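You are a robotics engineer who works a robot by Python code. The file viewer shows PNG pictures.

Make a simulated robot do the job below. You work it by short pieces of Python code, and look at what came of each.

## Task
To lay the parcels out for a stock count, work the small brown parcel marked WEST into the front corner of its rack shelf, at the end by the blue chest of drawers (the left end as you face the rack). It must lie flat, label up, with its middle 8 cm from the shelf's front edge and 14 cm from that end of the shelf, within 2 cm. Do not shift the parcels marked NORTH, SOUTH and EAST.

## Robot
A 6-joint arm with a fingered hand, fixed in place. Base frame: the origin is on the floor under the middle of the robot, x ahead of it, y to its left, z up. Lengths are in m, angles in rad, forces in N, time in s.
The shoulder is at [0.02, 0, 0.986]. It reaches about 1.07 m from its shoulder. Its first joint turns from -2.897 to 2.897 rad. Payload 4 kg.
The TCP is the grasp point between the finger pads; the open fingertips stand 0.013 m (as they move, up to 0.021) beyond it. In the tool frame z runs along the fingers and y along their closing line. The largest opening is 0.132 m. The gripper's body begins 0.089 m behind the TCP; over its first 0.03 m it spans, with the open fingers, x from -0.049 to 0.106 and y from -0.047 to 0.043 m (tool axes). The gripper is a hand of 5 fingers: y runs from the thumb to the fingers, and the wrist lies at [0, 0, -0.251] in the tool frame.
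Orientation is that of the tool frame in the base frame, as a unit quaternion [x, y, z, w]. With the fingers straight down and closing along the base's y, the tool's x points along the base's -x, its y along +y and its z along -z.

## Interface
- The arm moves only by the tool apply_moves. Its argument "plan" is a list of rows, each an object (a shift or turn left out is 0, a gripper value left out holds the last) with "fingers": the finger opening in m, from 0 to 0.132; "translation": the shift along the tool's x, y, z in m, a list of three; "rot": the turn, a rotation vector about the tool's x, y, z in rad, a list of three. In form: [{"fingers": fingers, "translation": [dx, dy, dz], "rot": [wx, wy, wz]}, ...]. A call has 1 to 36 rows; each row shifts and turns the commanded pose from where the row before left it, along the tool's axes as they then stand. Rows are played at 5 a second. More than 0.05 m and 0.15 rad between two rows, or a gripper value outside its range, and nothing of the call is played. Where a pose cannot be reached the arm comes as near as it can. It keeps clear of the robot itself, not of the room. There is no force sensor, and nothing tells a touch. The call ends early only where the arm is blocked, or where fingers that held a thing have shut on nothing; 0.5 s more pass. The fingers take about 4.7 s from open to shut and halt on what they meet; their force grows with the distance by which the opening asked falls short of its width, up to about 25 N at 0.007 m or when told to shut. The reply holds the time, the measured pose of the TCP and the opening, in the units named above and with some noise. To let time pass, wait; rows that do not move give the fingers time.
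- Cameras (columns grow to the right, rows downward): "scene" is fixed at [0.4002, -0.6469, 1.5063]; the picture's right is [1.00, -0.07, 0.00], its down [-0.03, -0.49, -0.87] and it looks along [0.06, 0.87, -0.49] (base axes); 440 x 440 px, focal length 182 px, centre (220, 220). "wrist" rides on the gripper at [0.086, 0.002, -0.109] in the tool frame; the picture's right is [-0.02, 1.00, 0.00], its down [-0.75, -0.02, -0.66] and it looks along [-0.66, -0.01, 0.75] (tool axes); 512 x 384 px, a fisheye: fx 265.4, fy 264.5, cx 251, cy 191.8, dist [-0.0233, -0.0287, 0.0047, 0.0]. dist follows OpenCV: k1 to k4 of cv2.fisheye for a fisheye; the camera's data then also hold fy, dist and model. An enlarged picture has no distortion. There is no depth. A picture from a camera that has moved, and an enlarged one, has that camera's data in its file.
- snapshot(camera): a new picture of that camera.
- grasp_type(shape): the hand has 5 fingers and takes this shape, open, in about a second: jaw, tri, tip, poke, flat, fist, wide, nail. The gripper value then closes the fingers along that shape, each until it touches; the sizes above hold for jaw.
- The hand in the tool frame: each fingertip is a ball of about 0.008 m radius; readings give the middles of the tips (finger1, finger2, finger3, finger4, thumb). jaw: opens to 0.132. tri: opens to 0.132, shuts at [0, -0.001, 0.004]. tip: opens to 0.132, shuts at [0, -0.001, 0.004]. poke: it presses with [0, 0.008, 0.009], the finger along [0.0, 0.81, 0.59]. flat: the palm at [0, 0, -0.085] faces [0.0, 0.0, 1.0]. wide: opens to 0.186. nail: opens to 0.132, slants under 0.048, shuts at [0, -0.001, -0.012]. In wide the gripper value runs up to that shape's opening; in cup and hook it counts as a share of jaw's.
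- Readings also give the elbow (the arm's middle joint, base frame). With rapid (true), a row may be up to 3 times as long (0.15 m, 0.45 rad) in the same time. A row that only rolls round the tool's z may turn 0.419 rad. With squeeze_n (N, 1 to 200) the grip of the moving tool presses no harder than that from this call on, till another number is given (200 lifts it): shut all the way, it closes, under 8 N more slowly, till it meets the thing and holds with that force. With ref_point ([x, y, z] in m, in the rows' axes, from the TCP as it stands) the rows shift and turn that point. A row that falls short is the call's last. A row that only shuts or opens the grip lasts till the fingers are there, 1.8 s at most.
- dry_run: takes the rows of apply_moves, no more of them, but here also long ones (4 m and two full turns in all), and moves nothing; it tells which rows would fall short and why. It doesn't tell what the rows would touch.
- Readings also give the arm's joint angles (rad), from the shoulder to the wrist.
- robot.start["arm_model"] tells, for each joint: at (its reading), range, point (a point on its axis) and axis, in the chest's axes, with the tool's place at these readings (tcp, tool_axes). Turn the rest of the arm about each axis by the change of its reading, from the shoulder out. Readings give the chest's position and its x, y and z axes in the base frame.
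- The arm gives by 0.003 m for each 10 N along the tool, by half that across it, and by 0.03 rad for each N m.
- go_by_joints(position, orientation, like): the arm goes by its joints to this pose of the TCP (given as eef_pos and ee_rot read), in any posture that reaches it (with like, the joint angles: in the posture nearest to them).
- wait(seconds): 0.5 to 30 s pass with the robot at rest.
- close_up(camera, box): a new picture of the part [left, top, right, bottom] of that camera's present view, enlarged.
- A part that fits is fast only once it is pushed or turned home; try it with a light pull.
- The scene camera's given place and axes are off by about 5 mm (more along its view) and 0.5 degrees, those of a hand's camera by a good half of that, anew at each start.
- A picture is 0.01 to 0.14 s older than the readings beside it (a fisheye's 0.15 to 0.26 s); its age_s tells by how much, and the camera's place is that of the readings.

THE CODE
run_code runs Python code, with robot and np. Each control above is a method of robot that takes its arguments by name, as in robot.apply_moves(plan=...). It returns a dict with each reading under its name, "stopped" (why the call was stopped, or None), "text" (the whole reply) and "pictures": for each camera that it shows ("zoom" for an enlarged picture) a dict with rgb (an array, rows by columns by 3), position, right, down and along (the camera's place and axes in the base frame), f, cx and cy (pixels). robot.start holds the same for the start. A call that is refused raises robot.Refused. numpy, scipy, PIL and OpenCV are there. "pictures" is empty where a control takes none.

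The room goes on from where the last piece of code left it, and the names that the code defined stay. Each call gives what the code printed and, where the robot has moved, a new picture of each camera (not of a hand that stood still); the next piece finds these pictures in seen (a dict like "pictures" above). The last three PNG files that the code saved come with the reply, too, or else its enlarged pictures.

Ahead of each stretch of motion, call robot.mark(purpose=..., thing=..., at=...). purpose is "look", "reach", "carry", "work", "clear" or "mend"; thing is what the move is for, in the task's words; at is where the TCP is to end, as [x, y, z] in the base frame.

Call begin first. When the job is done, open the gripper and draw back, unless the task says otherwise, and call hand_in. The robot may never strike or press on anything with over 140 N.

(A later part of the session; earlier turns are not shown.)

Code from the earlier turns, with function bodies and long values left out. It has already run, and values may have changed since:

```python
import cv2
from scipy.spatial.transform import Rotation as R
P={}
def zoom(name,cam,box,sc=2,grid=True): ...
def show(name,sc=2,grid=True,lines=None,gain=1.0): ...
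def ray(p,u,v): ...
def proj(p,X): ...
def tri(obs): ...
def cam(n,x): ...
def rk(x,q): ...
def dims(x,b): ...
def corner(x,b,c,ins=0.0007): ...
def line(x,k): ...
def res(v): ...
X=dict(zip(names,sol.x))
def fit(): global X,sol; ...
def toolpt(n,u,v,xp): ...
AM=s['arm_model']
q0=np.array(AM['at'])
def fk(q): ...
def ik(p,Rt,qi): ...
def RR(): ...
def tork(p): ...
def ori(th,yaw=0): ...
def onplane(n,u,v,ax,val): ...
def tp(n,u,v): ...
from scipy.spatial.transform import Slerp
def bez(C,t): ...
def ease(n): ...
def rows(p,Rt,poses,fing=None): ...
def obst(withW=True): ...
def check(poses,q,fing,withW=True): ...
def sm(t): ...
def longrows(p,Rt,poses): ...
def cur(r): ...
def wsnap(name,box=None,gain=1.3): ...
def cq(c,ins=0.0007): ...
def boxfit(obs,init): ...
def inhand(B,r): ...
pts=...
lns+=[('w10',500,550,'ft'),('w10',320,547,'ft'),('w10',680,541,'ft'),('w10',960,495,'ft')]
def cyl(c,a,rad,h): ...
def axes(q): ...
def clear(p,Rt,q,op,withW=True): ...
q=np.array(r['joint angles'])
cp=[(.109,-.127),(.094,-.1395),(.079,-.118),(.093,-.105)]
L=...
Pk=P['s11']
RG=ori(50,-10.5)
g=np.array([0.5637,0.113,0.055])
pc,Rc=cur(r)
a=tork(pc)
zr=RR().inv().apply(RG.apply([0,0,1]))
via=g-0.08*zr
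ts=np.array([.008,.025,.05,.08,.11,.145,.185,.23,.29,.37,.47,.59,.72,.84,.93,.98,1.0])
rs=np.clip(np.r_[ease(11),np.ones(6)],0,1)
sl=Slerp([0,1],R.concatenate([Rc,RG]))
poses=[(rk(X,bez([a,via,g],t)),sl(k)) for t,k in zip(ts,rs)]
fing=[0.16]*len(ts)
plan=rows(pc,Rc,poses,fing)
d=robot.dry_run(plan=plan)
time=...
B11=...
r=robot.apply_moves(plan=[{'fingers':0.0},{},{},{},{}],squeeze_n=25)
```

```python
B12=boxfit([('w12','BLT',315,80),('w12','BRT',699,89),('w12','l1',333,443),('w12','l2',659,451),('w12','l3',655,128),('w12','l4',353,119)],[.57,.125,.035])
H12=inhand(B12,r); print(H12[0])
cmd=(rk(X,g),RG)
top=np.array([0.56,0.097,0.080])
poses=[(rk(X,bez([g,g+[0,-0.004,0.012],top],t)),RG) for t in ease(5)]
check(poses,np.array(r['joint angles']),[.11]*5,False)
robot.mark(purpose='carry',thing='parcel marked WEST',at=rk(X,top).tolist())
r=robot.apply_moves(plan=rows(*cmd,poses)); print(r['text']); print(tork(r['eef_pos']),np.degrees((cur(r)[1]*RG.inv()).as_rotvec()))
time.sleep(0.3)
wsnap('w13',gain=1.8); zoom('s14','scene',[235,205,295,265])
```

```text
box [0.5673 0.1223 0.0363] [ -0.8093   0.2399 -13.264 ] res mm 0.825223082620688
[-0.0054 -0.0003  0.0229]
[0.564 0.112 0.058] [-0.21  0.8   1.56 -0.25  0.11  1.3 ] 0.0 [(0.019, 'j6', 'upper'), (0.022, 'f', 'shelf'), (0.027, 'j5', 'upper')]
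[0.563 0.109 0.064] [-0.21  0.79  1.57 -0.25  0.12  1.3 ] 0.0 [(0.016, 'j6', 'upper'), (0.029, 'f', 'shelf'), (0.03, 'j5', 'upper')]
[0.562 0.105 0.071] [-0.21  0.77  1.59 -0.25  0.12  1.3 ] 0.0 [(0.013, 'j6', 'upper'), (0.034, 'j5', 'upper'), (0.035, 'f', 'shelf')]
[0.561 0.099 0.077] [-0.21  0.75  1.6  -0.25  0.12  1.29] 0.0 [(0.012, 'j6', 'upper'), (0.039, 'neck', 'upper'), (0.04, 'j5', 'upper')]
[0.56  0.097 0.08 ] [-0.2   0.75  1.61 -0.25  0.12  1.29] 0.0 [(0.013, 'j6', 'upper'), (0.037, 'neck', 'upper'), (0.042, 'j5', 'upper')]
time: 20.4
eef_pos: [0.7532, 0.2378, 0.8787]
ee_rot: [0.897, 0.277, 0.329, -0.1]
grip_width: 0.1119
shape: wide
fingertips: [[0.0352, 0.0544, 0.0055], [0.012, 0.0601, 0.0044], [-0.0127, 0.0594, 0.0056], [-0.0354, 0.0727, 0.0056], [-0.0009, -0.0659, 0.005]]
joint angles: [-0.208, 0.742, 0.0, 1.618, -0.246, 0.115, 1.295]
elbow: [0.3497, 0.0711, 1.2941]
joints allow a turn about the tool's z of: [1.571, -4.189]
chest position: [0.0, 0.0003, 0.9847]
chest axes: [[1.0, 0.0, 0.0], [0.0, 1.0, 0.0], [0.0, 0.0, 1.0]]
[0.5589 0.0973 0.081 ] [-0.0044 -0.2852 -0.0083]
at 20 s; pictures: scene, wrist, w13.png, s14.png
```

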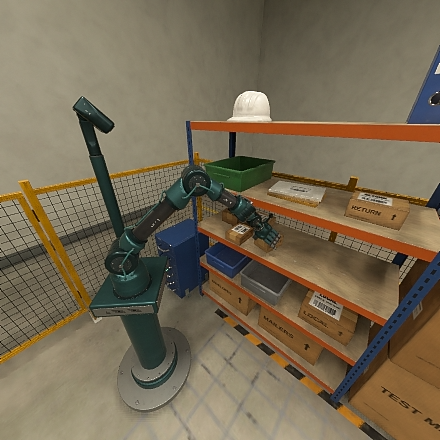

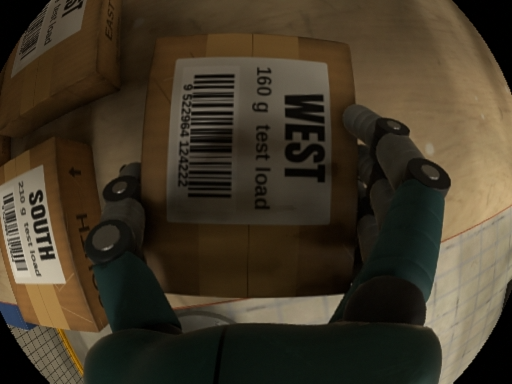

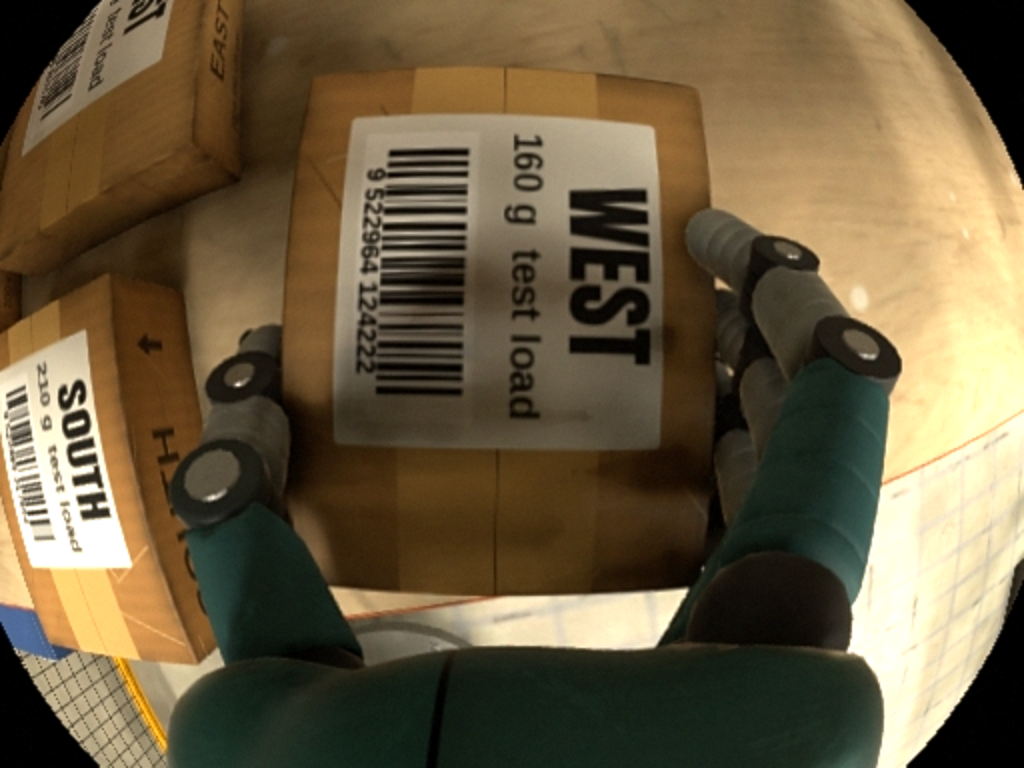

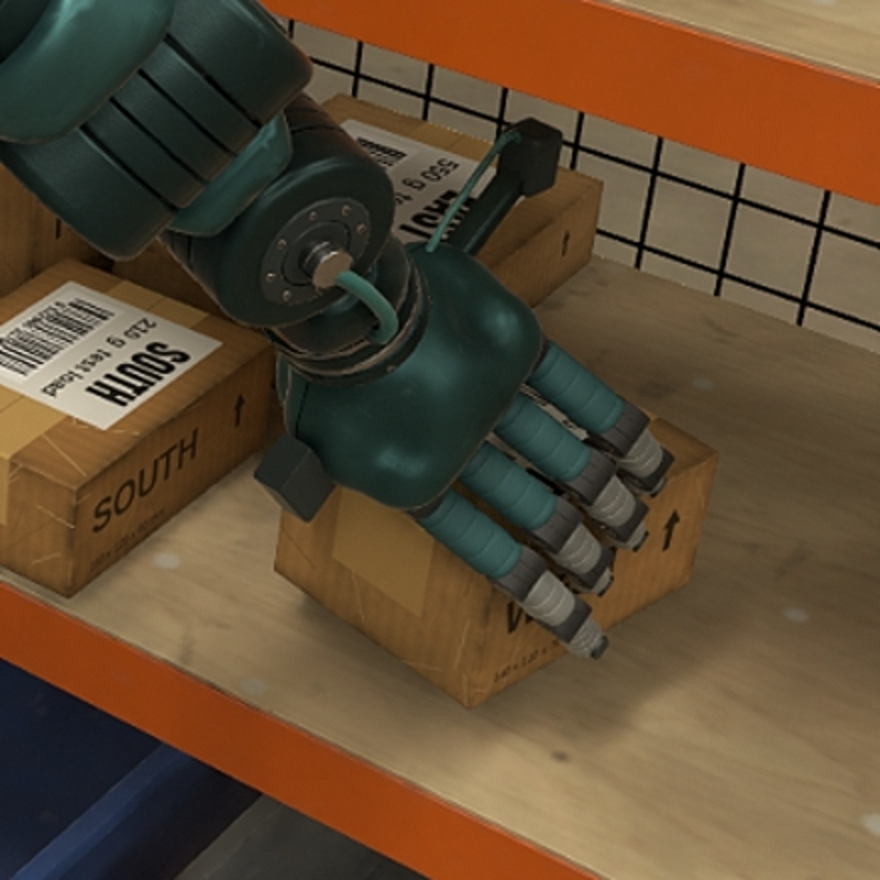

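```python
from scipy.interpolate import interp1d
a=top.copy(); Wc=0.130; end=np.array([0.1405,0.070,0.072])
segs=[[a,[0.556,0.068,0.112],[0.552,0.058,Wc],[0.505,0.058,Wc]],[[0.505,0.058,Wc],[0.225,0.058,Wc]],[[0.225,0.058,Wc],[0.165,0.058,Wc],[0.1405,0.066,0.115],end]]
Q=np.array([bez(c,t) for c in segs for t in np.linspace(0,1,60,endpoint=False)]+[end]); S_=np.r_[0,np.cumsum(np.linalg.norm(np.diff(Q,axis=0),axis=1))]
f=interp1d(S_/S_[-1],Q,axis=0); ts=np.clip(ease(30),0,1)
YE=3.2
poses=[(rk(X,f(t)),ori(50,-10.5+(YE+10.5)*np.clip(t/0.8,0,1))) for t in ts]
check(poses,np.array(r['joint angles']),[.125]*30,False)
def boxclear(p,Rt,H):
    G=np.array([[x,y,-.035] for x in np.linspace(-.055,.055,12) for y in np.linspace(-.07,.07,15)])
    c=tork(p+Rt.apply(H[0]+H[1].apply(G)))
    return sorted((round(float(np.linalg.norm(c-np.clip(c,a_,b_),axis=1).min()),3),k) for k,(a_,b_) in obst(False).items())[0]
print([boxclear(p,Rt,H12) for p,Rt in poses])
plan=rows(rk(X,top),RG,poses); d=robot.dry_run(plan=plan); print(d['text'])
if 'every row is in reach' in d['text'] and min(boxclear(p,Rt,H12)[0] for p,Rt in poses)>0.011:
    robot.mark(purpose='carry',thing='parcel marked WEST',at=rk(X,end).tolist())
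    r=robot.apply_moves(plan=plan); print(r['text']); print(tork(r['eef_pos'])); cmd=poses[-1]
    time.sleep(0.3)
    wsnap('w14',gain=1.6); zoom('s15','scene',[182,175,262,255])
```

```text
[0.56  0.096 0.081] [-0.2   0.74  1.61 -0.25  0.12  1.29] 0.0 [(0.014, 'j6', 'upper'), (0.036, 'neck', 'upper'), (0.043, 'j5', 'upper')]
[0.559 0.093 0.084] [-0.2   0.73  1.62 -0.26  0.12  1.29] 0.0 [(0.014, 'j6', 'upper'), (0.034, 'neck', 'upper'), (0.046, 'j5', 'upper')]
[0.559 0.088 0.09 ] [-0.19  0.72  1.63 -0.26  0.13  1.28] 0.0 [(0.016, 'j6', 'upper'), (0.031, 'neck', 'upper'), (0.052, 'j5', 'upper')]
[0.557 0.082 0.098] [-0.19  0.7   1.65 -0.27  0.13  1.27] 0.0 [(0.02, 'j6', 'upper'), (0.03, 'neck', 'upper'), (0.045, 'cam', 'upper')]
[0.554 0.074 0.108] [-0.18  0.67  1.67 -0.28  0.14  1.27] 0.0 [(0.027, 'j6', 'upper'), (0.03, 'neck', 'upper'), (0.035, 'cam', 'upper')]
[0.547 0.065 0.119] [-0.18  0.64  1.7  -0.29  0.15  1.26] 0.0 [(0.024, 'cam', 'upper'), (0.029, 'neck', 'upper'), (0.036, 'j6', 'upper')]
[0.531 0.06  0.127] [-0.2   0.61  1.74 -0.28  0.14  1.26] 0.0 [(0.015, 'cam', 'upper'), (0.029, 'neck', 'upper'), (0.042, 'body', 'upper')]
[0.509 0.058 0.13 ] [-0.22  0.58  1.78 -0.27  0.12  1.27] 0.0 [(0.013, 'cam', 'upper'), (0.028, 'neck', 'upper'), (0.04, 'body', 'upper')]
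[0.487 0.058 0.13 ] [-0.26  0.56  1.81 -0.26  0.1   1.28] 0.0 [(0.013, 'cam', 'upper'), (0.029, 'neck', 'upper'), (0.04, 'body', 'upper')]
[0.465 0.058 0.13 ] [-0.29  0.55  1.85 -0.25  0.08  1.29] 0.0 [(0.013, 'cam', 'upper'), (0.029, 'neck', 'upper'), (0.04, 'body', 'upper')]
[0.443 0.058 0.13 ] [-0.33  0.53  1.88 -0.23  0.07  1.3 ] 0.0 [(0.013, 'cam', 'upper'), (0.029, 'neck', 'upper'), (0.04, 'body', 'upper')]
[0.421 0.058 0.13 ] [-0.36  0.52  1.9  -0.22  0.05  1.31] 0.0 [(0.013, 'cam', 'upper'), (0.029, 'neck', 'upper'), (0.04, 'body', 'upper')]
[0.399 0.058 0.13 ] [-0.4   0.51  1.93 -0.21  0.04  1.33] 0.0 [(0.013, 'cam', 'upper'), (0.029, 'neck', 'upper'), (0.04, 'body', 'upper')]
[0.376 0.058 0.13 ] [-0.44  0.5   1.95 -0.19  0.02  1.34] 0.0 [(0.013, 'cam', 'upper'), (0.029, 'neck', 'upper'), (0.04, 'body', 'upper')]
[0.354 0.058 0.13 ] [-0.48  0.49  1.97 -0.17  0.01  1.36] 0.0 [(0.013, 'cam', 'upper'), (0.029, 'neck', 'upper'), (0.035, 'f', 'S')]
[0.332 0.058 0.13 ] [-0.52  0.48  1.98 -0.16 -0.    1.38] 0.0 [(0.013, 'cam', 'upper'), (0.029, 'neck', 'upper'), (0.035, 'f', 'S')]
[0.31  0.058 0.13 ] [-0.56  0.47  2.   -0.14 -0.01  1.4 ] 0.0 [(0.013, 'cam', 'upper'), (0.029, 'neck', 'upper'), (0.035, 'f', 'S')]
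[0.288 0.058 0.13 ] [-0.6   0.46  2.01 -0.12 -0.02  1.43] 0.0 [(0.013, 'cam', 'upper'), (0.029, 'neck', 'upper'), (0.035, 'f', 'S')]
[0.266 0.058 0.13 ] [-0.65  0.46  2.02 -0.1  -0.03  1.45] 0.0 [(0.013, 'cam', 'upper'), (0.029, 'neck', 'upper'), (0.035, 'f', 'S')]
[0.244 0.058 0.13 ] [-0.69  0.46  2.02 -0.08 -0.03  1.47] 0.0 [(0.013, 'cam', 'upper'), (0.029, 'neck', 'upper'), (0.035, 'f', 'S')]
[0.222 0.058 0.13 ] [-0.73  0.45  2.02 -0.06 -0.03  1.5 ] 0.0 [(0.013, 'cam', 'upper'), (0.029, 'neck', 'upper'), (0.035, 'f', 'S')]
[0.2   0.059 0.129] [-0.78  0.46  2.02 -0.04 -0.04  1.53] 0.0 [(0.014, 'cam', 'upper'), (0.029, 'neck', 'upper'), (0.041, 'body', 'upper')]
[0.178 0.06  0.125] [-0.83  0.47  2.02 -0.01 -0.04  1.56] 0.0 [(0.018, 'cam', 'upper'), (0.031, 'neck', 'upper'), (0.045, 'body', 'upper')]
[0.161 0.062 0.118] [-0.87  0.48  2.02  0.02 -0.06  1.6 ] 0.0 [(0.025, 'cam', 'upper'), (0.033, 'neck', 'upper'), (0.042, 'th', 'post')]
[0.149 0.065 0.107] [-0.89  0.51  2.01  0.04 -0.08  1.62] 0.0 [(0.032, 'th', 'post'), (0.036, 'cam', 'upper'), (0.038, 'neck', 'upper')]
[0.144 0.067 0.095] [-0.91  0.53  2.01  0.04 -0.1   1.63] 0.0 [(0.029, 'th', 'post'), (0.044, 'neck', 'upper'), (0.048, 'cam', 'upper')]
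[0.141 0.069 0.085] [-0.91  0.55  2.01  0.05 -0.12  1.63] 0.0 [(0.028, 'th', 'post'), (0.049, 'j6', 'upper'), (0.05, 'body', 'post')]
[0.141 0.069 0.078] [-0.91  0.56  2.01  0.05 -0.13  1.63] 0.0 [(0.028, 'th', 'post'), (0.043, 'f', 'shelf'), (0.05, 'body', 'post')]
[0.141 0.07  0.073] [-0.91  0.57  2.01  0.05 -0.14  1.64] 0.0 [(0.028, 'th', 'post'), (0.038, 'f', 'shelf'), (0.05, 'body', 'post')]
[0.14  0.07  0.072] [-0.91  0.58  2.01  0.05 -0.15  1.64] 0.0 [(0.029, 'th', 'post'), (0.037, 'f', 'shelf'), (0.05, 'body', 'post')]
[(0.023, 'shelf'), (0.026, 'shelf'), (0.032, 'shelf'), (0.039, 'shelf'), (0.049, 'shelf'), (0.06, 'S'), (0.046, 'S'), (0.028, 'S'), (0.016, 'S'), (0.013, 'S'), (0.013, 'S'), (0.013, 'S'), (0.012, 'S'), (0.012, 'S'), (0.012, 'S'), (0.012, 'S'), (0.012, 'S'), (0.012, 'S'), (0.012, 'S'), (0.012, 'S'), (0.027, 'S'), (0.043, 'N'), (0.042, 'N'), (0.039, 'N'), (0.037, 'N'), (0.035, 'N'), (0.027, 'shelf'), (0.02, 'shelf'), (0.015, 'shelf'), (0.014, 'shelf')]
every row is in reach
fingertips at the last pose, as now bent (base frame): [[0.499, 0.502, 0.888], [0.492, 0.485, 0.873], [0.479, 0.472, 0.858], [0.477, 0.451, 0.843], [0.392, 0.563, 0.865]]
time: 26.9
eef_pos: [0.4384, 0.5153, 0.87]
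ee_rot: [0.858, 0.382, 0.313, -0.139]
grip_width: 0.1124
shape: wide
fingertips: [[0.0356, 0.0518, 0.0054], [0.0127, 0.0595, 0.0066], [-0.0119, 0.0575, 0.0061], [-0.0352, 0.0746, 0.0037], [0.0003, -0.069, 0.005]]
joint angles: [-0.915, 0.574, 0.0, 2.014, 0.051, -0.147, 1.637]
elbow: [0.1937, 0.2218, 1.3459]
joints allow a turn about the tool's z of: [1.222, -4.538]
chest position: [0.0, 0.0003, 0.9847]
chest axes: [[1.0, 0.0, 0.0], [0.0, 1.0, 0.0], [0.0, 0.0, 1.0]]
[0.1402 0.0693 0.0723]
at 27 s; pictures: scene, wrist, w14.png, s15.png
```

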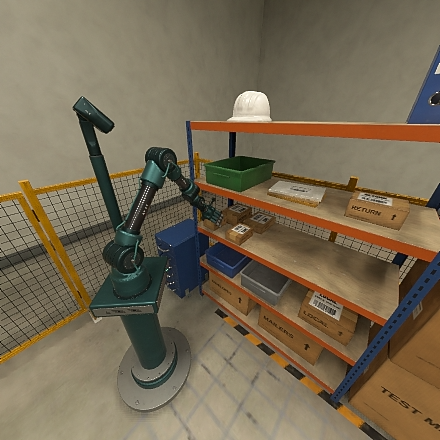

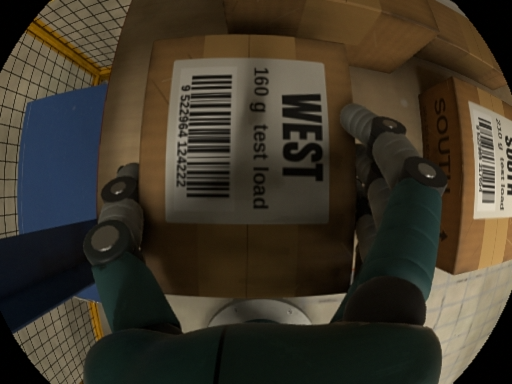

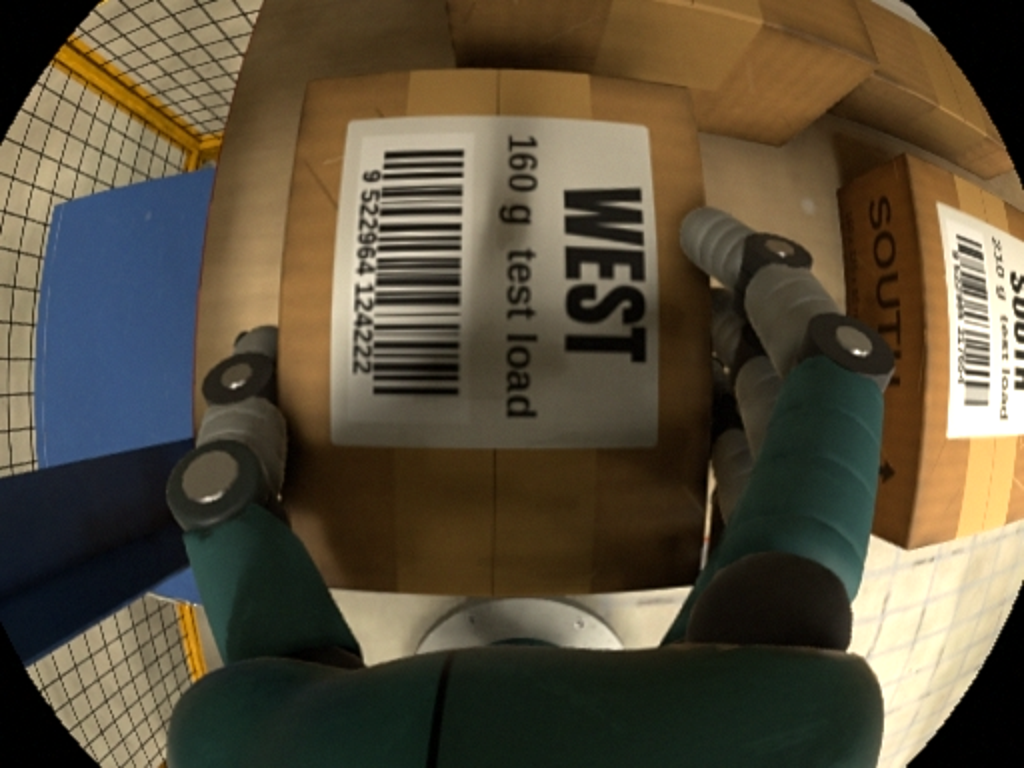

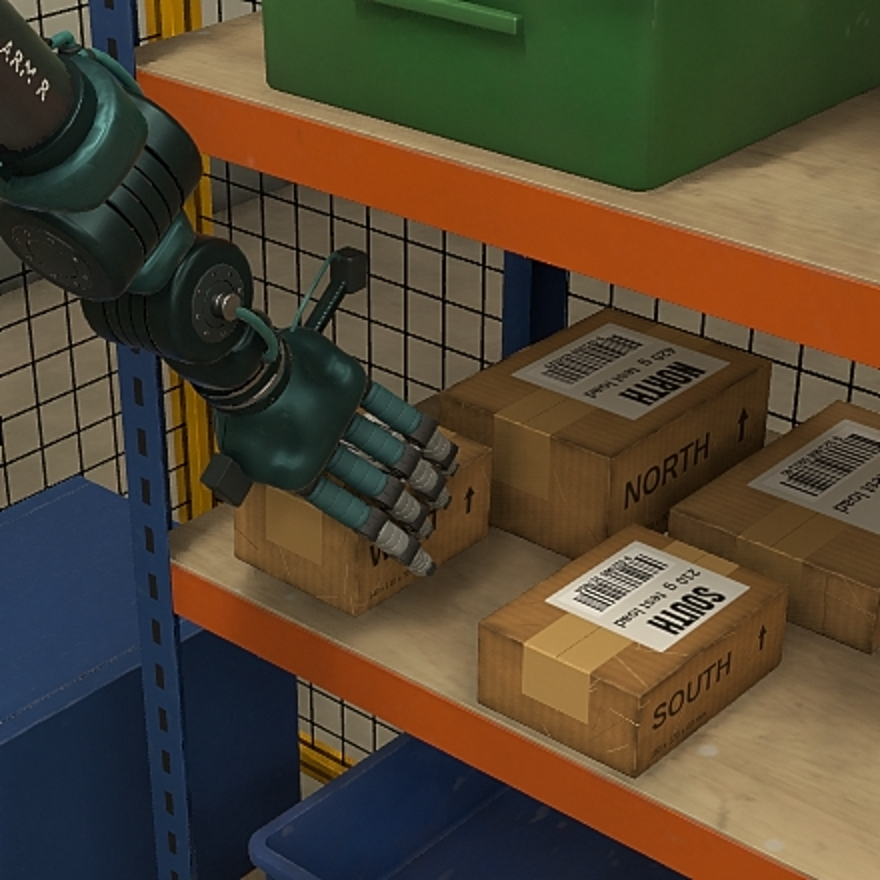

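```python
B14=boxfit([('w14','BLT',308,83),('w14','BRT',691,88),('w14','l1',331,444),('w14','l2',657,446),('w14','l3',648,127),('w14','l4',348,121),('s15','FRB',356,617),('s15','FLB',235,558),('s15','BRB',489,536),('s15','BRT',491,447)],[.14,.08,.05])
for u,v in [(264,2),(222,150),(199,300),(194,420)]: print('left edge',onplane('w14',u,v,2,0))
for u,v in [(172,560),(470,710),(820,872)]: print('front edge',onplane('s15',u,v,2,0))
for b,c,o in [('S','BLT',(905,153)),('S','FLT',(908,549)),('S','BLB',(837,190)),('N','FRB',(779,146)),('N','FRT',(876,63))]: print(b,c,proj(cam('w14',X),corner(X,b,c))*2,o)
for b,c,o in [('S','FRB',(636,777)),('S','FLB',(478,702)),('S','BRT',(787,584))]: print(b,c,proj(cam('s15',X),corner(X,b,c))*2,o)
```

```text
box [0.1394 0.0797 0.0504] [-1.1868  0.3358  1.4422] res mm 1.6277304102713108
left edge [0.0012 0.2686 0.    ]
left edge [0.0019 0.1695 0.    ]
left edge [0.0014 0.0949 0.    ]
left edge [0.0012 0.0401 0.    ]
front edge [0.0313 0.0012 0.    ]
front edge [ 0.3021 -0.0004  0.    ]
front edge [0.5446 0.0084 0.    ]
S BLT [903.4676 144.6648] (905, 153)
S FLT [909.6199 540.269 ] (908, 549)
S BLB [836.1423 183.5791] (837, 190)
N FRB [779.2615 140.5844] (779, 146)
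N FRT [876.9906  56.7401] (876, 63)
S FRB [634.0317 779.547 ] (636, 777)
S FLB [477.469  702.5397] (478, 702)
S BRT [788.642  585.2632] (787, 584)
at 27 s; pictures: none, as the robot has not moved
```

```python
pl=np.array([0.1415,0.0705,0.055])
poses=[(rk(X,end+(pl-end)*t),ori(50,YE-1.0*t)) for t in ease(4)]
robot.mark(purpose='carry',thing='parcel marked WEST',at=rk(X,pl).tolist())
r=robot.apply_moves(plan=rows(*cmd,poses)); cmd=poses[-1]; print(r['text']); print(tork(r['eef_pos']))
if r['stopped'] is None:
    robot.mark(purpose='clear',thing='parcel marked WEST',at=rk(X,pl).tolist())
    r=robot.apply_moves(plan=[{'fingers':0.145}]); print(r['text']); print(tork(r['eef_pos']))
wsnap('w15',gain=1.6); zoom('s16','scene',[190,195,250,255])
```

```text
time: 28.0
eef_pos: [0.4404, 0.5167, 0.8556]
ee_rot: [0.86, 0.376, 0.318, -0.134]
grip_width: 0.1141
shape: wide
fingertips: [[0.0356, 0.0518, 0.0054], [0.0127, 0.0595, 0.0066], [-0.0119, 0.0575, 0.0061], [-0.0354, 0.0762, 0.0034], [0.0002, -0.068, 0.0049]]
joint angles: [-0.925, 0.602, 0.0, 2.021, 0.073, -0.183, 1.658]
elbow: [0.195, 0.2335, 1.3387]
joints allow a turn about the tool's z of: [1.222, -4.538]
chest position: [-0.0001, 0.0002, 0.9847]
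chest axes: [[1.0, 0.0, 0.0001], [0.0, 1.0, 0.0001], [-0.0001, -0.0001, 1.0]]
[0.1406 0.0717 0.0579]
time: 30.1
eef_pos: [0.4394, 0.5152, 0.853]
ee_rot: [0.861, 0.375, 0.315, -0.137]
grip_width: 0.146
shape: wide
fingertips: [[0.0351, 0.0801, 0.0006], [0.012, 0.0792, 0.0006], [-0.0119, 0.0803, 0.0019], [-0.0348, 0.0854, -0.0016], [-0.0003, -0.0821, -0.001]]
joint angles: [-0.92, 0.607, 0.0, 2.019, 0.065, -0.182, 1.658]
elbow: [0.1973, 0.2335, 1.3376]
joints allow a turn about the tool's z of: [1.222, -4.538]
chest position: [0.0, 0.0003, 0.9847]
chest axes: [[1.0, 0.0, 0.0], [0.0, 1.0, 0.0], [0.0, 0.0, 1.0]]
[0.1409 0.0699 0.0553]
at 30 s; pictures: scene, wrist, w15.png, s16.png
```

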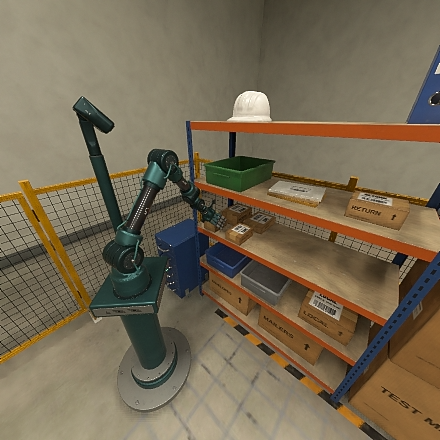

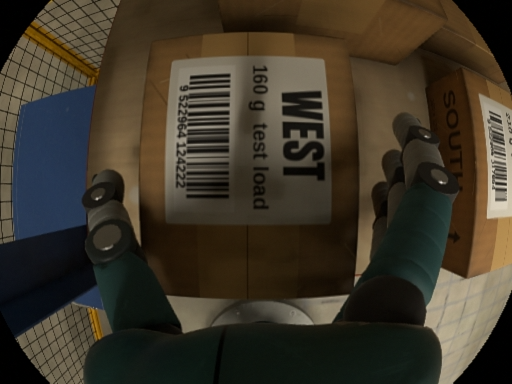

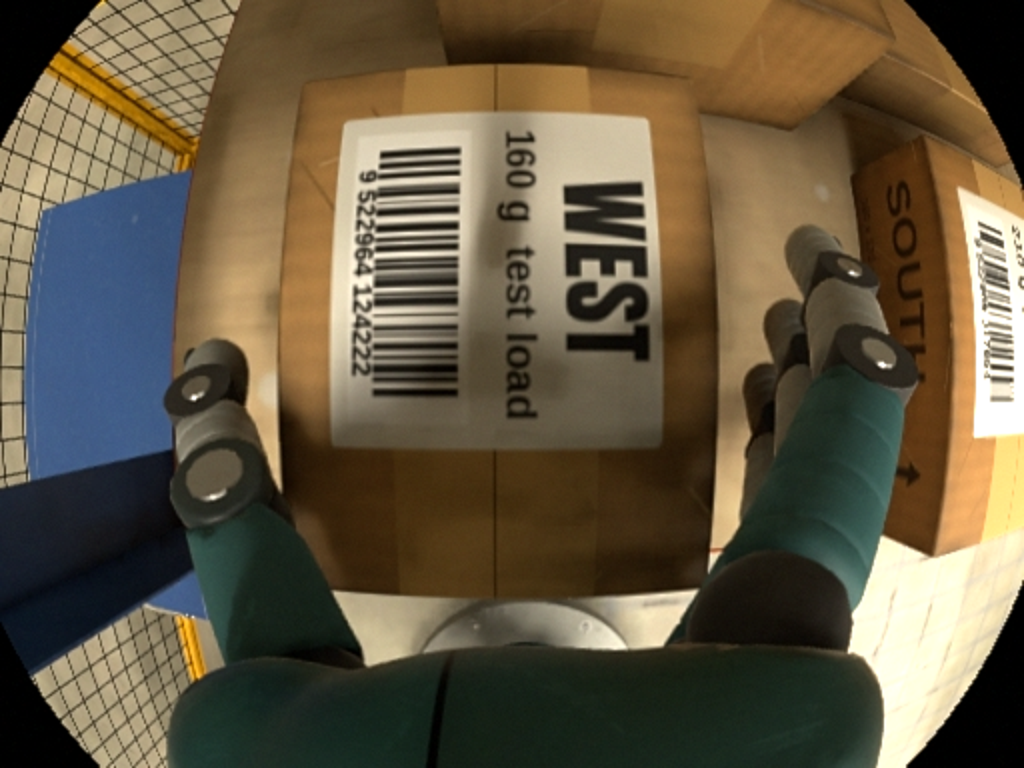

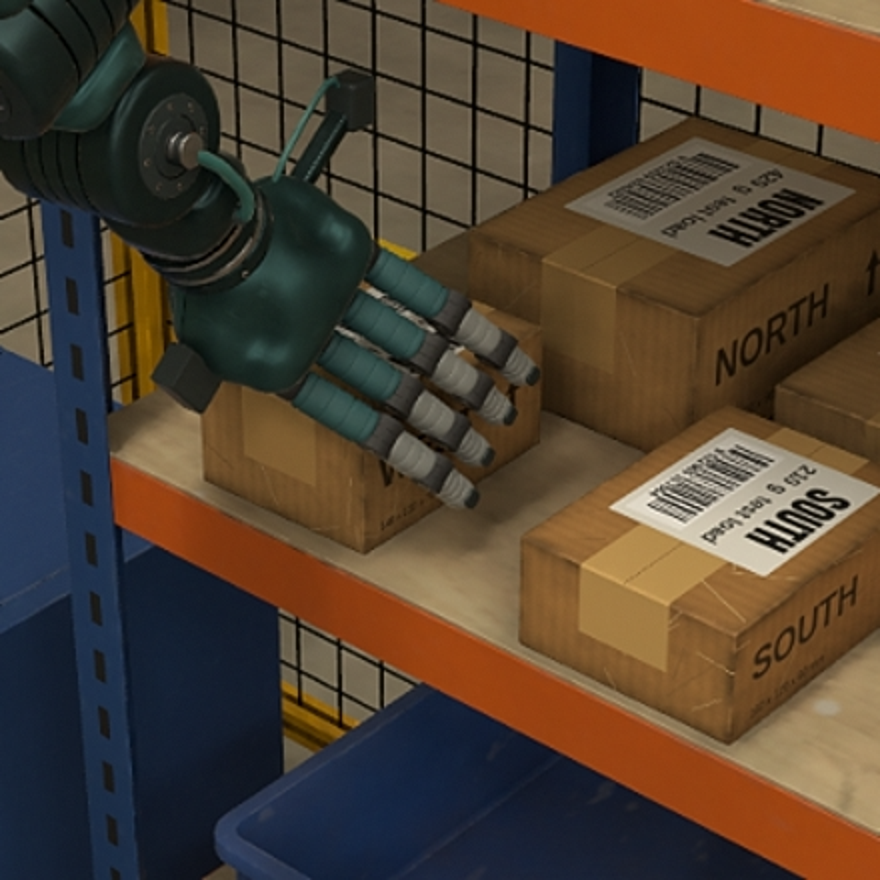

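```python
fin=np.array([0.19,-0.09,0.145])
C=[pl,pl+[0.004,-0.040,0.050],[0.165,-0.02,0.13],fin]
poses=[(rk(X,bez(C,t)),ori(50+7*sm((t-.4)/.6),YE-1)) for t in ease(12)]
check(poses,np.array(r['joint angles']),[.146]*12,False)
plan=rows(*cmd,poses); d=robot.dry_run(plan=plan); print(d['text'])
q=np.array(r['joint angles']); mc=min(clear(p,Rt,ik(p,Rt,q)[0],.146,False)[0][0] for p,Rt in poses)
if 'every row is in reach' in d['text'] and mc>0.012:
    robot.mark(purpose='clear',thing='parcel marked WEST',at=rk(X,fin).tolist())
    r=robot.apply_moves(plan=plan); print(r['text']); print(tork(r['eef_pos'])); cmd=poses[-1]
    time.sleep(0.3)
    wsnap('w16',gain=1.4); zoom('s17','scene',[182,180,256,254]); zoom('s18','scene',[212,192,286,266])
```

```text
[0.142 0.068 0.058] [-0.92  0.6   2.03  0.06 -0.18  1.66] 0.0 [(0.022, 'f', 'shelf'), (0.022, 'th', 'post'), (0.044, 'th', 'shelf')]
[0.143 0.061 0.066] [-0.92  0.58  2.04  0.06 -0.17  1.66] 0.0 [(0.017, 'th', 'post'), (0.03, 'f', 'shelf'), (0.051, 'body', 'post')]
[0.145 0.05  0.078] [-0.92  0.54  2.08  0.06 -0.17  1.66] 0.0 [(0.012, 'th', 'post'), (0.043, 'f', 'shelf'), (0.054, 'body', 'post')]
[0.148 0.035 0.091] [-0.91  0.49  2.11  0.06 -0.16  1.65] 0.0 [(0.014, 'th', 'post'), (0.051, 'cam', 'upper'), (0.056, 'f', 'shelf')]
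[0.153 0.019 0.103] [-0.91  0.45  2.16  0.06 -0.16  1.65] 0.0 [(0.019, 'th', 'post'), (0.04, 'cam', 'upper'), (0.06, 'f', 'S')]
[0.158 0.001 0.113] [-0.9   0.4   2.19  0.05 -0.14  1.64] 0.0 [(0.024, 'th', 'post'), (0.03, 'cam', 'upper'), (0.062, 'f', 'S')]
[ 0.164 -0.017  0.122] [-0.89  0.36  2.22  0.04 -0.1   1.63] 0.0 [(0.021, 'cam', 'upper'), (0.032, 'th', 'post'), (0.063, 'cam', 'green')]
[ 0.171 -0.036  0.13 ] [-0.87  0.31  2.25  0.03 -0.05  1.62] 0.0 [(0.023, 'cam', 'upper'), (0.047, 'th', 'post'), (0.062, 'cam', 'green')]
[ 0.178 -0.057  0.137] [-0.86  0.27  2.28  0.02  0.    1.6 ] 0.0 [(0.035, 'cam', 'upper'), (0.066, 'th', 'post'), (0.067, 'cam', 'green')]
[ 0.185 -0.075  0.141] [-0.84  0.23  2.31  0.01  0.03  1.59] 0.0 [(0.05, 'cam', 'upper'), (0.076, 'cam', 'green'), (0.084, 'th', 'post')]
[ 0.189 -0.086  0.144] [-0.83  0.2   2.33  0.01  0.03  1.58] 0.0 [(0.06, 'cam', 'upper'), (0.084, 'cam', 'green'), (0.095, 'th', 'post')]
[ 0.19  -0.09   0.145] [-0.83  0.19  2.34  0.    0.03  1.58] 0.0 [(0.064, 'cam', 'upper'), (0.087, 'cam', 'green'), (0.099, 'th', 'post')]
every row is in reach
fingertips at the last pose, as now bent (base frame): [[0.439, 0.336, 0.96], [0.426, 0.322, 0.948], [0.412, 0.307, 0.934], [0.402, 0.288, 0.924], [0.299, 0.425, 0.943]]
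at 30 s; pictures: scene, wrist
```

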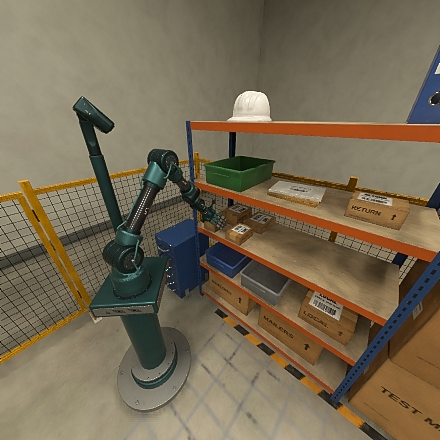

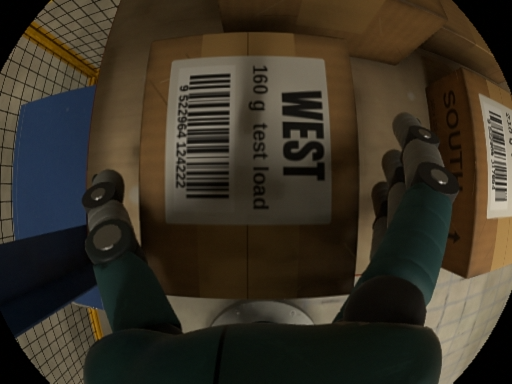

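```python
C=[pl,pl+[0.010,-0.040,0.050],[0.172,-0.02,0.13],fin]
poses=[(rk(X,bez(C,t)),ori(50+7*sm((t-.4)/.6),YE-1)) for t in ease(12)]
plan=rows(*cmd,poses); d=robot.dry_run(plan=plan); print(d['text'])
mc=min(clear(p,Rt,ik(p,Rt,q)[0],.146,False)[0][0] for p,Rt in poses); print(mc)
if 'every row is in reach' in d['text'] and mc>0.012:
    robot.mark(purpose='clear',thing='parcel marked WEST',at=rk(X,fin).tolist())
    r=robot.apply_moves(plan=plan); print(r['text']); print(tork(r['eef_pos'])); cmd=poses[-1]
    time.sleep(0.3)
    wsnap('w16',gain=1.4); zoom('s17','scene',[182,180,256,254]); zoom('s18','scene',[212,192,286,266])
```

```text
every row is in reach
fingertips at the last pose, as now bent (base frame): [[0.439, 0.335, 0.96], [0.426, 0.321, 0.948], [0.412, 0.307, 0.934], [0.402, 0.287, 0.924], [0.299, 0.425, 0.943]]
0.015
time: 32.9
eef_pos: [0.3593, 0.3697, 0.9412]
ee_rot: [0.879, 0.383, 0.263, -0.111]
grip_width: 0.1444
shape: wide
fingertips: [[0.0351, 0.0801, 0.0006], [0.012, 0.0792, 0.0006], [-0.0119, 0.0803, 0.0019], [-0.0347, 0.081, 0.0006], [-0.0003, -0.0821, -0.001]]
joint angles: [-0.836, 0.197, 0.0, 2.344, 0.012, 0.021, 1.581]
elbow: [0.1042, 0.0973, 1.4212]
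joints allow a turn about the tool's z of: [1.396, -4.538]
chest position: [0.0, 0.0003, 0.9847]
chest axes: [[1.0, 0.0, 0.0], [0.0, 1.0, 0.0], [0.0, 0.0, 1.0]]
[ 0.1878 -0.0894  0.1435]
at 33 s; pictures: scene, wrist, w16.png, s17.png, s18.png
```

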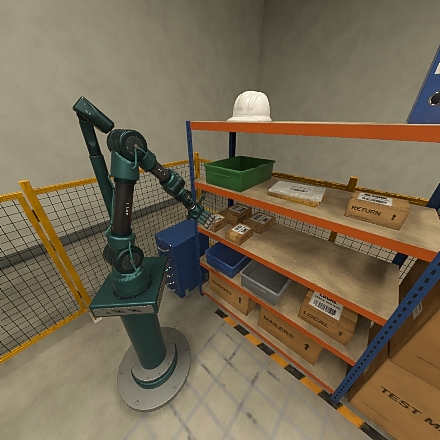

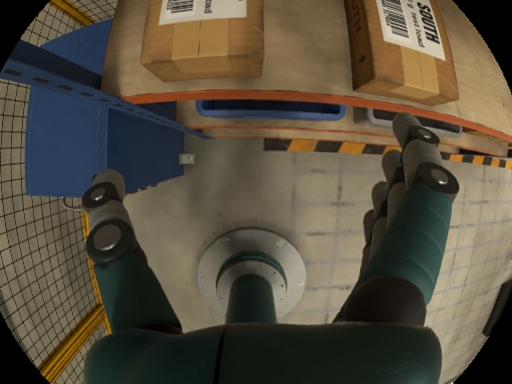

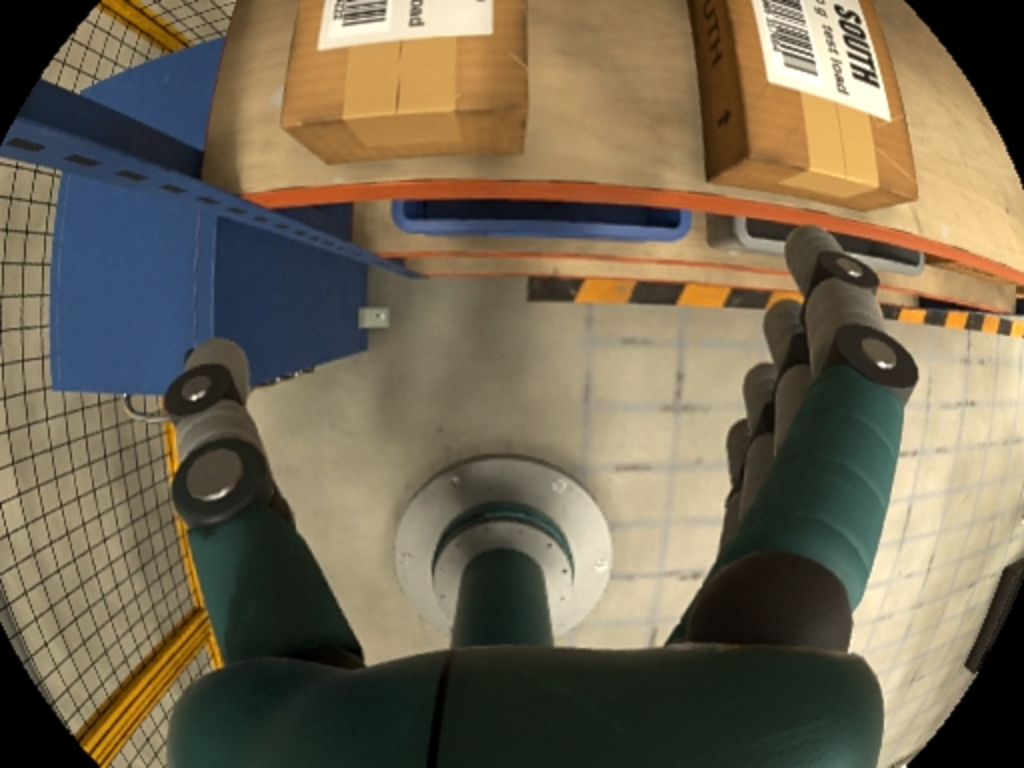

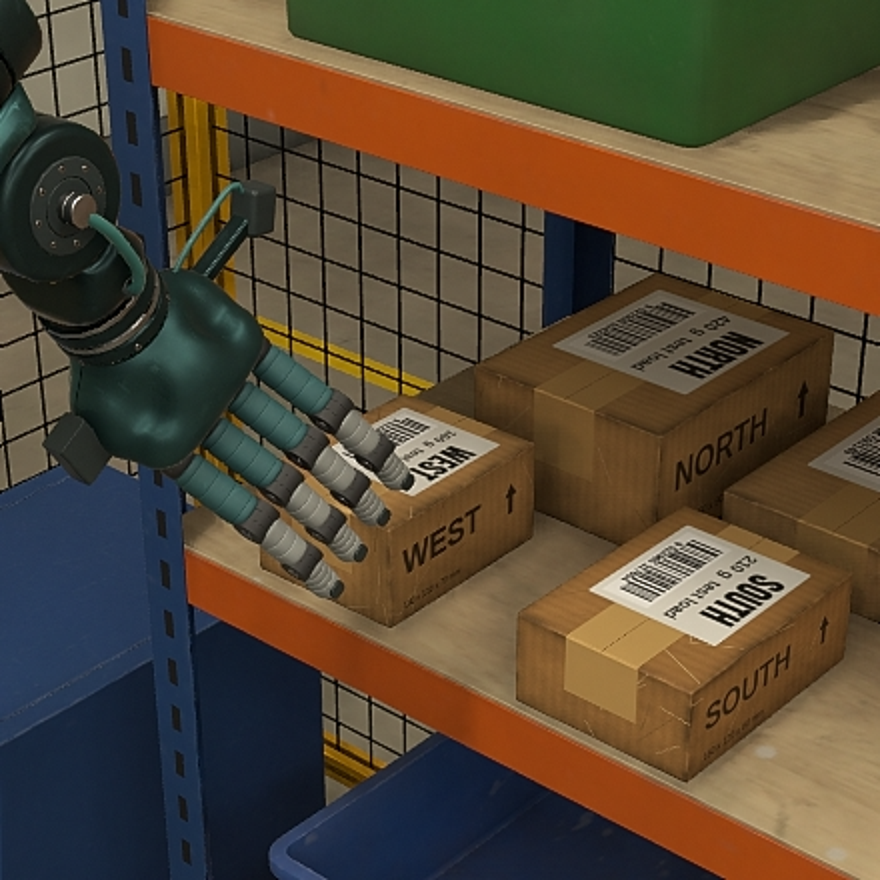

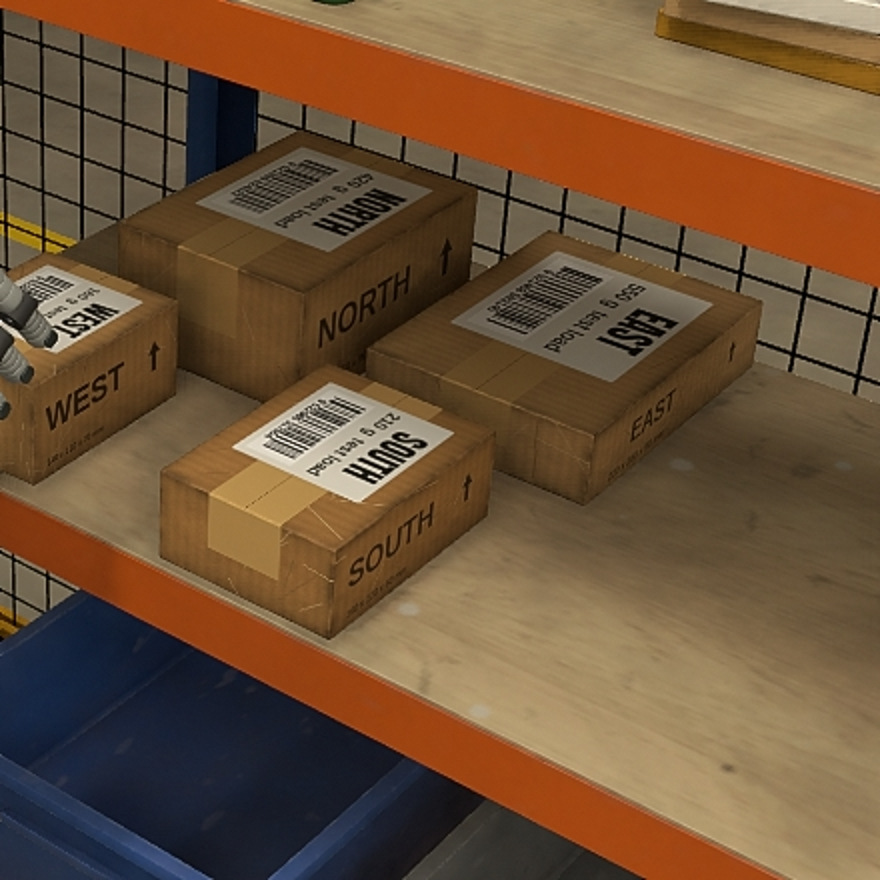

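```python
Bf=boxfit([('w16','FLT',280,125),('w16','FLB',328,165),('w16','FRB',524,154),('w16','FRT',528,107),('w16','l1',317,50),('w16','l2',492,34),('s17','FRB',390,628),('s17','FLB',261,566),('s17','BRB',533,539),('s17','BRT',534,444),('s17','BLT',402,393)],[.14,.08,.035])
print('wrist: corners',onplane('w16',328,165,2,0),onplane('w16',524,154,2,0))
for u,v in [(237,2),(205,140)]: print('left edge',onplane('w16',u,v,2,0))
for u,v in [(250,193),(420,179),(600,183)]: print('front edge',onplane('w16',u,v,2,0))
for nm,(x0_,y0_,x1_,y1_) in {'N':(100,72,216,126),'E':(226,125,356,190),'S':(116,190,228,252)}.items():
    A_=cv2.cvtColor(P['s1']['rgb'],cv2.COLOR_RGB2GRAY)[y0_:y1_,x0_:x1_].astype(np.float32); B_=cv2.cvtColor(P['s18']['rgb'],cv2.COLOR_RGB2GRAY)[y0_:y1_,x0_:x1_].astype(np.float32)
    print(nm,cv2.phaseCorrelate(A_,B_))
```

```text
box [0.1444 0.0768 0.0388] [ 0.348  -0.7783  0.4883] res mm 2.4076960864696932
wrist: corners [0.0901 0.0057 0.    ] [0.1989 0.0093 0.    ]
left edge [0.0036 0.1439 0.    ]
left edge [0.0023 0.0334 0.    ]
front edge [ 0.0409 -0.0066  0.    ]
front edge [ 0.1433 -0.0054  0.    ]
front edge [ 0.2401 -0.0053  0.    ]
N ((0.014162987035220453, 0.01567543575125896), 0.9972556083290666)
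E ((0.49007732723488573, -0.0021685486242546403), 0.9944784765380891)
S ((-0.009181370262517419, 0.009240086634090261), 0.9960855612841745)
at 33 s; pictures: none, as the robot has not moved
```

Request:
hand_in()

```text
Handed in.
```

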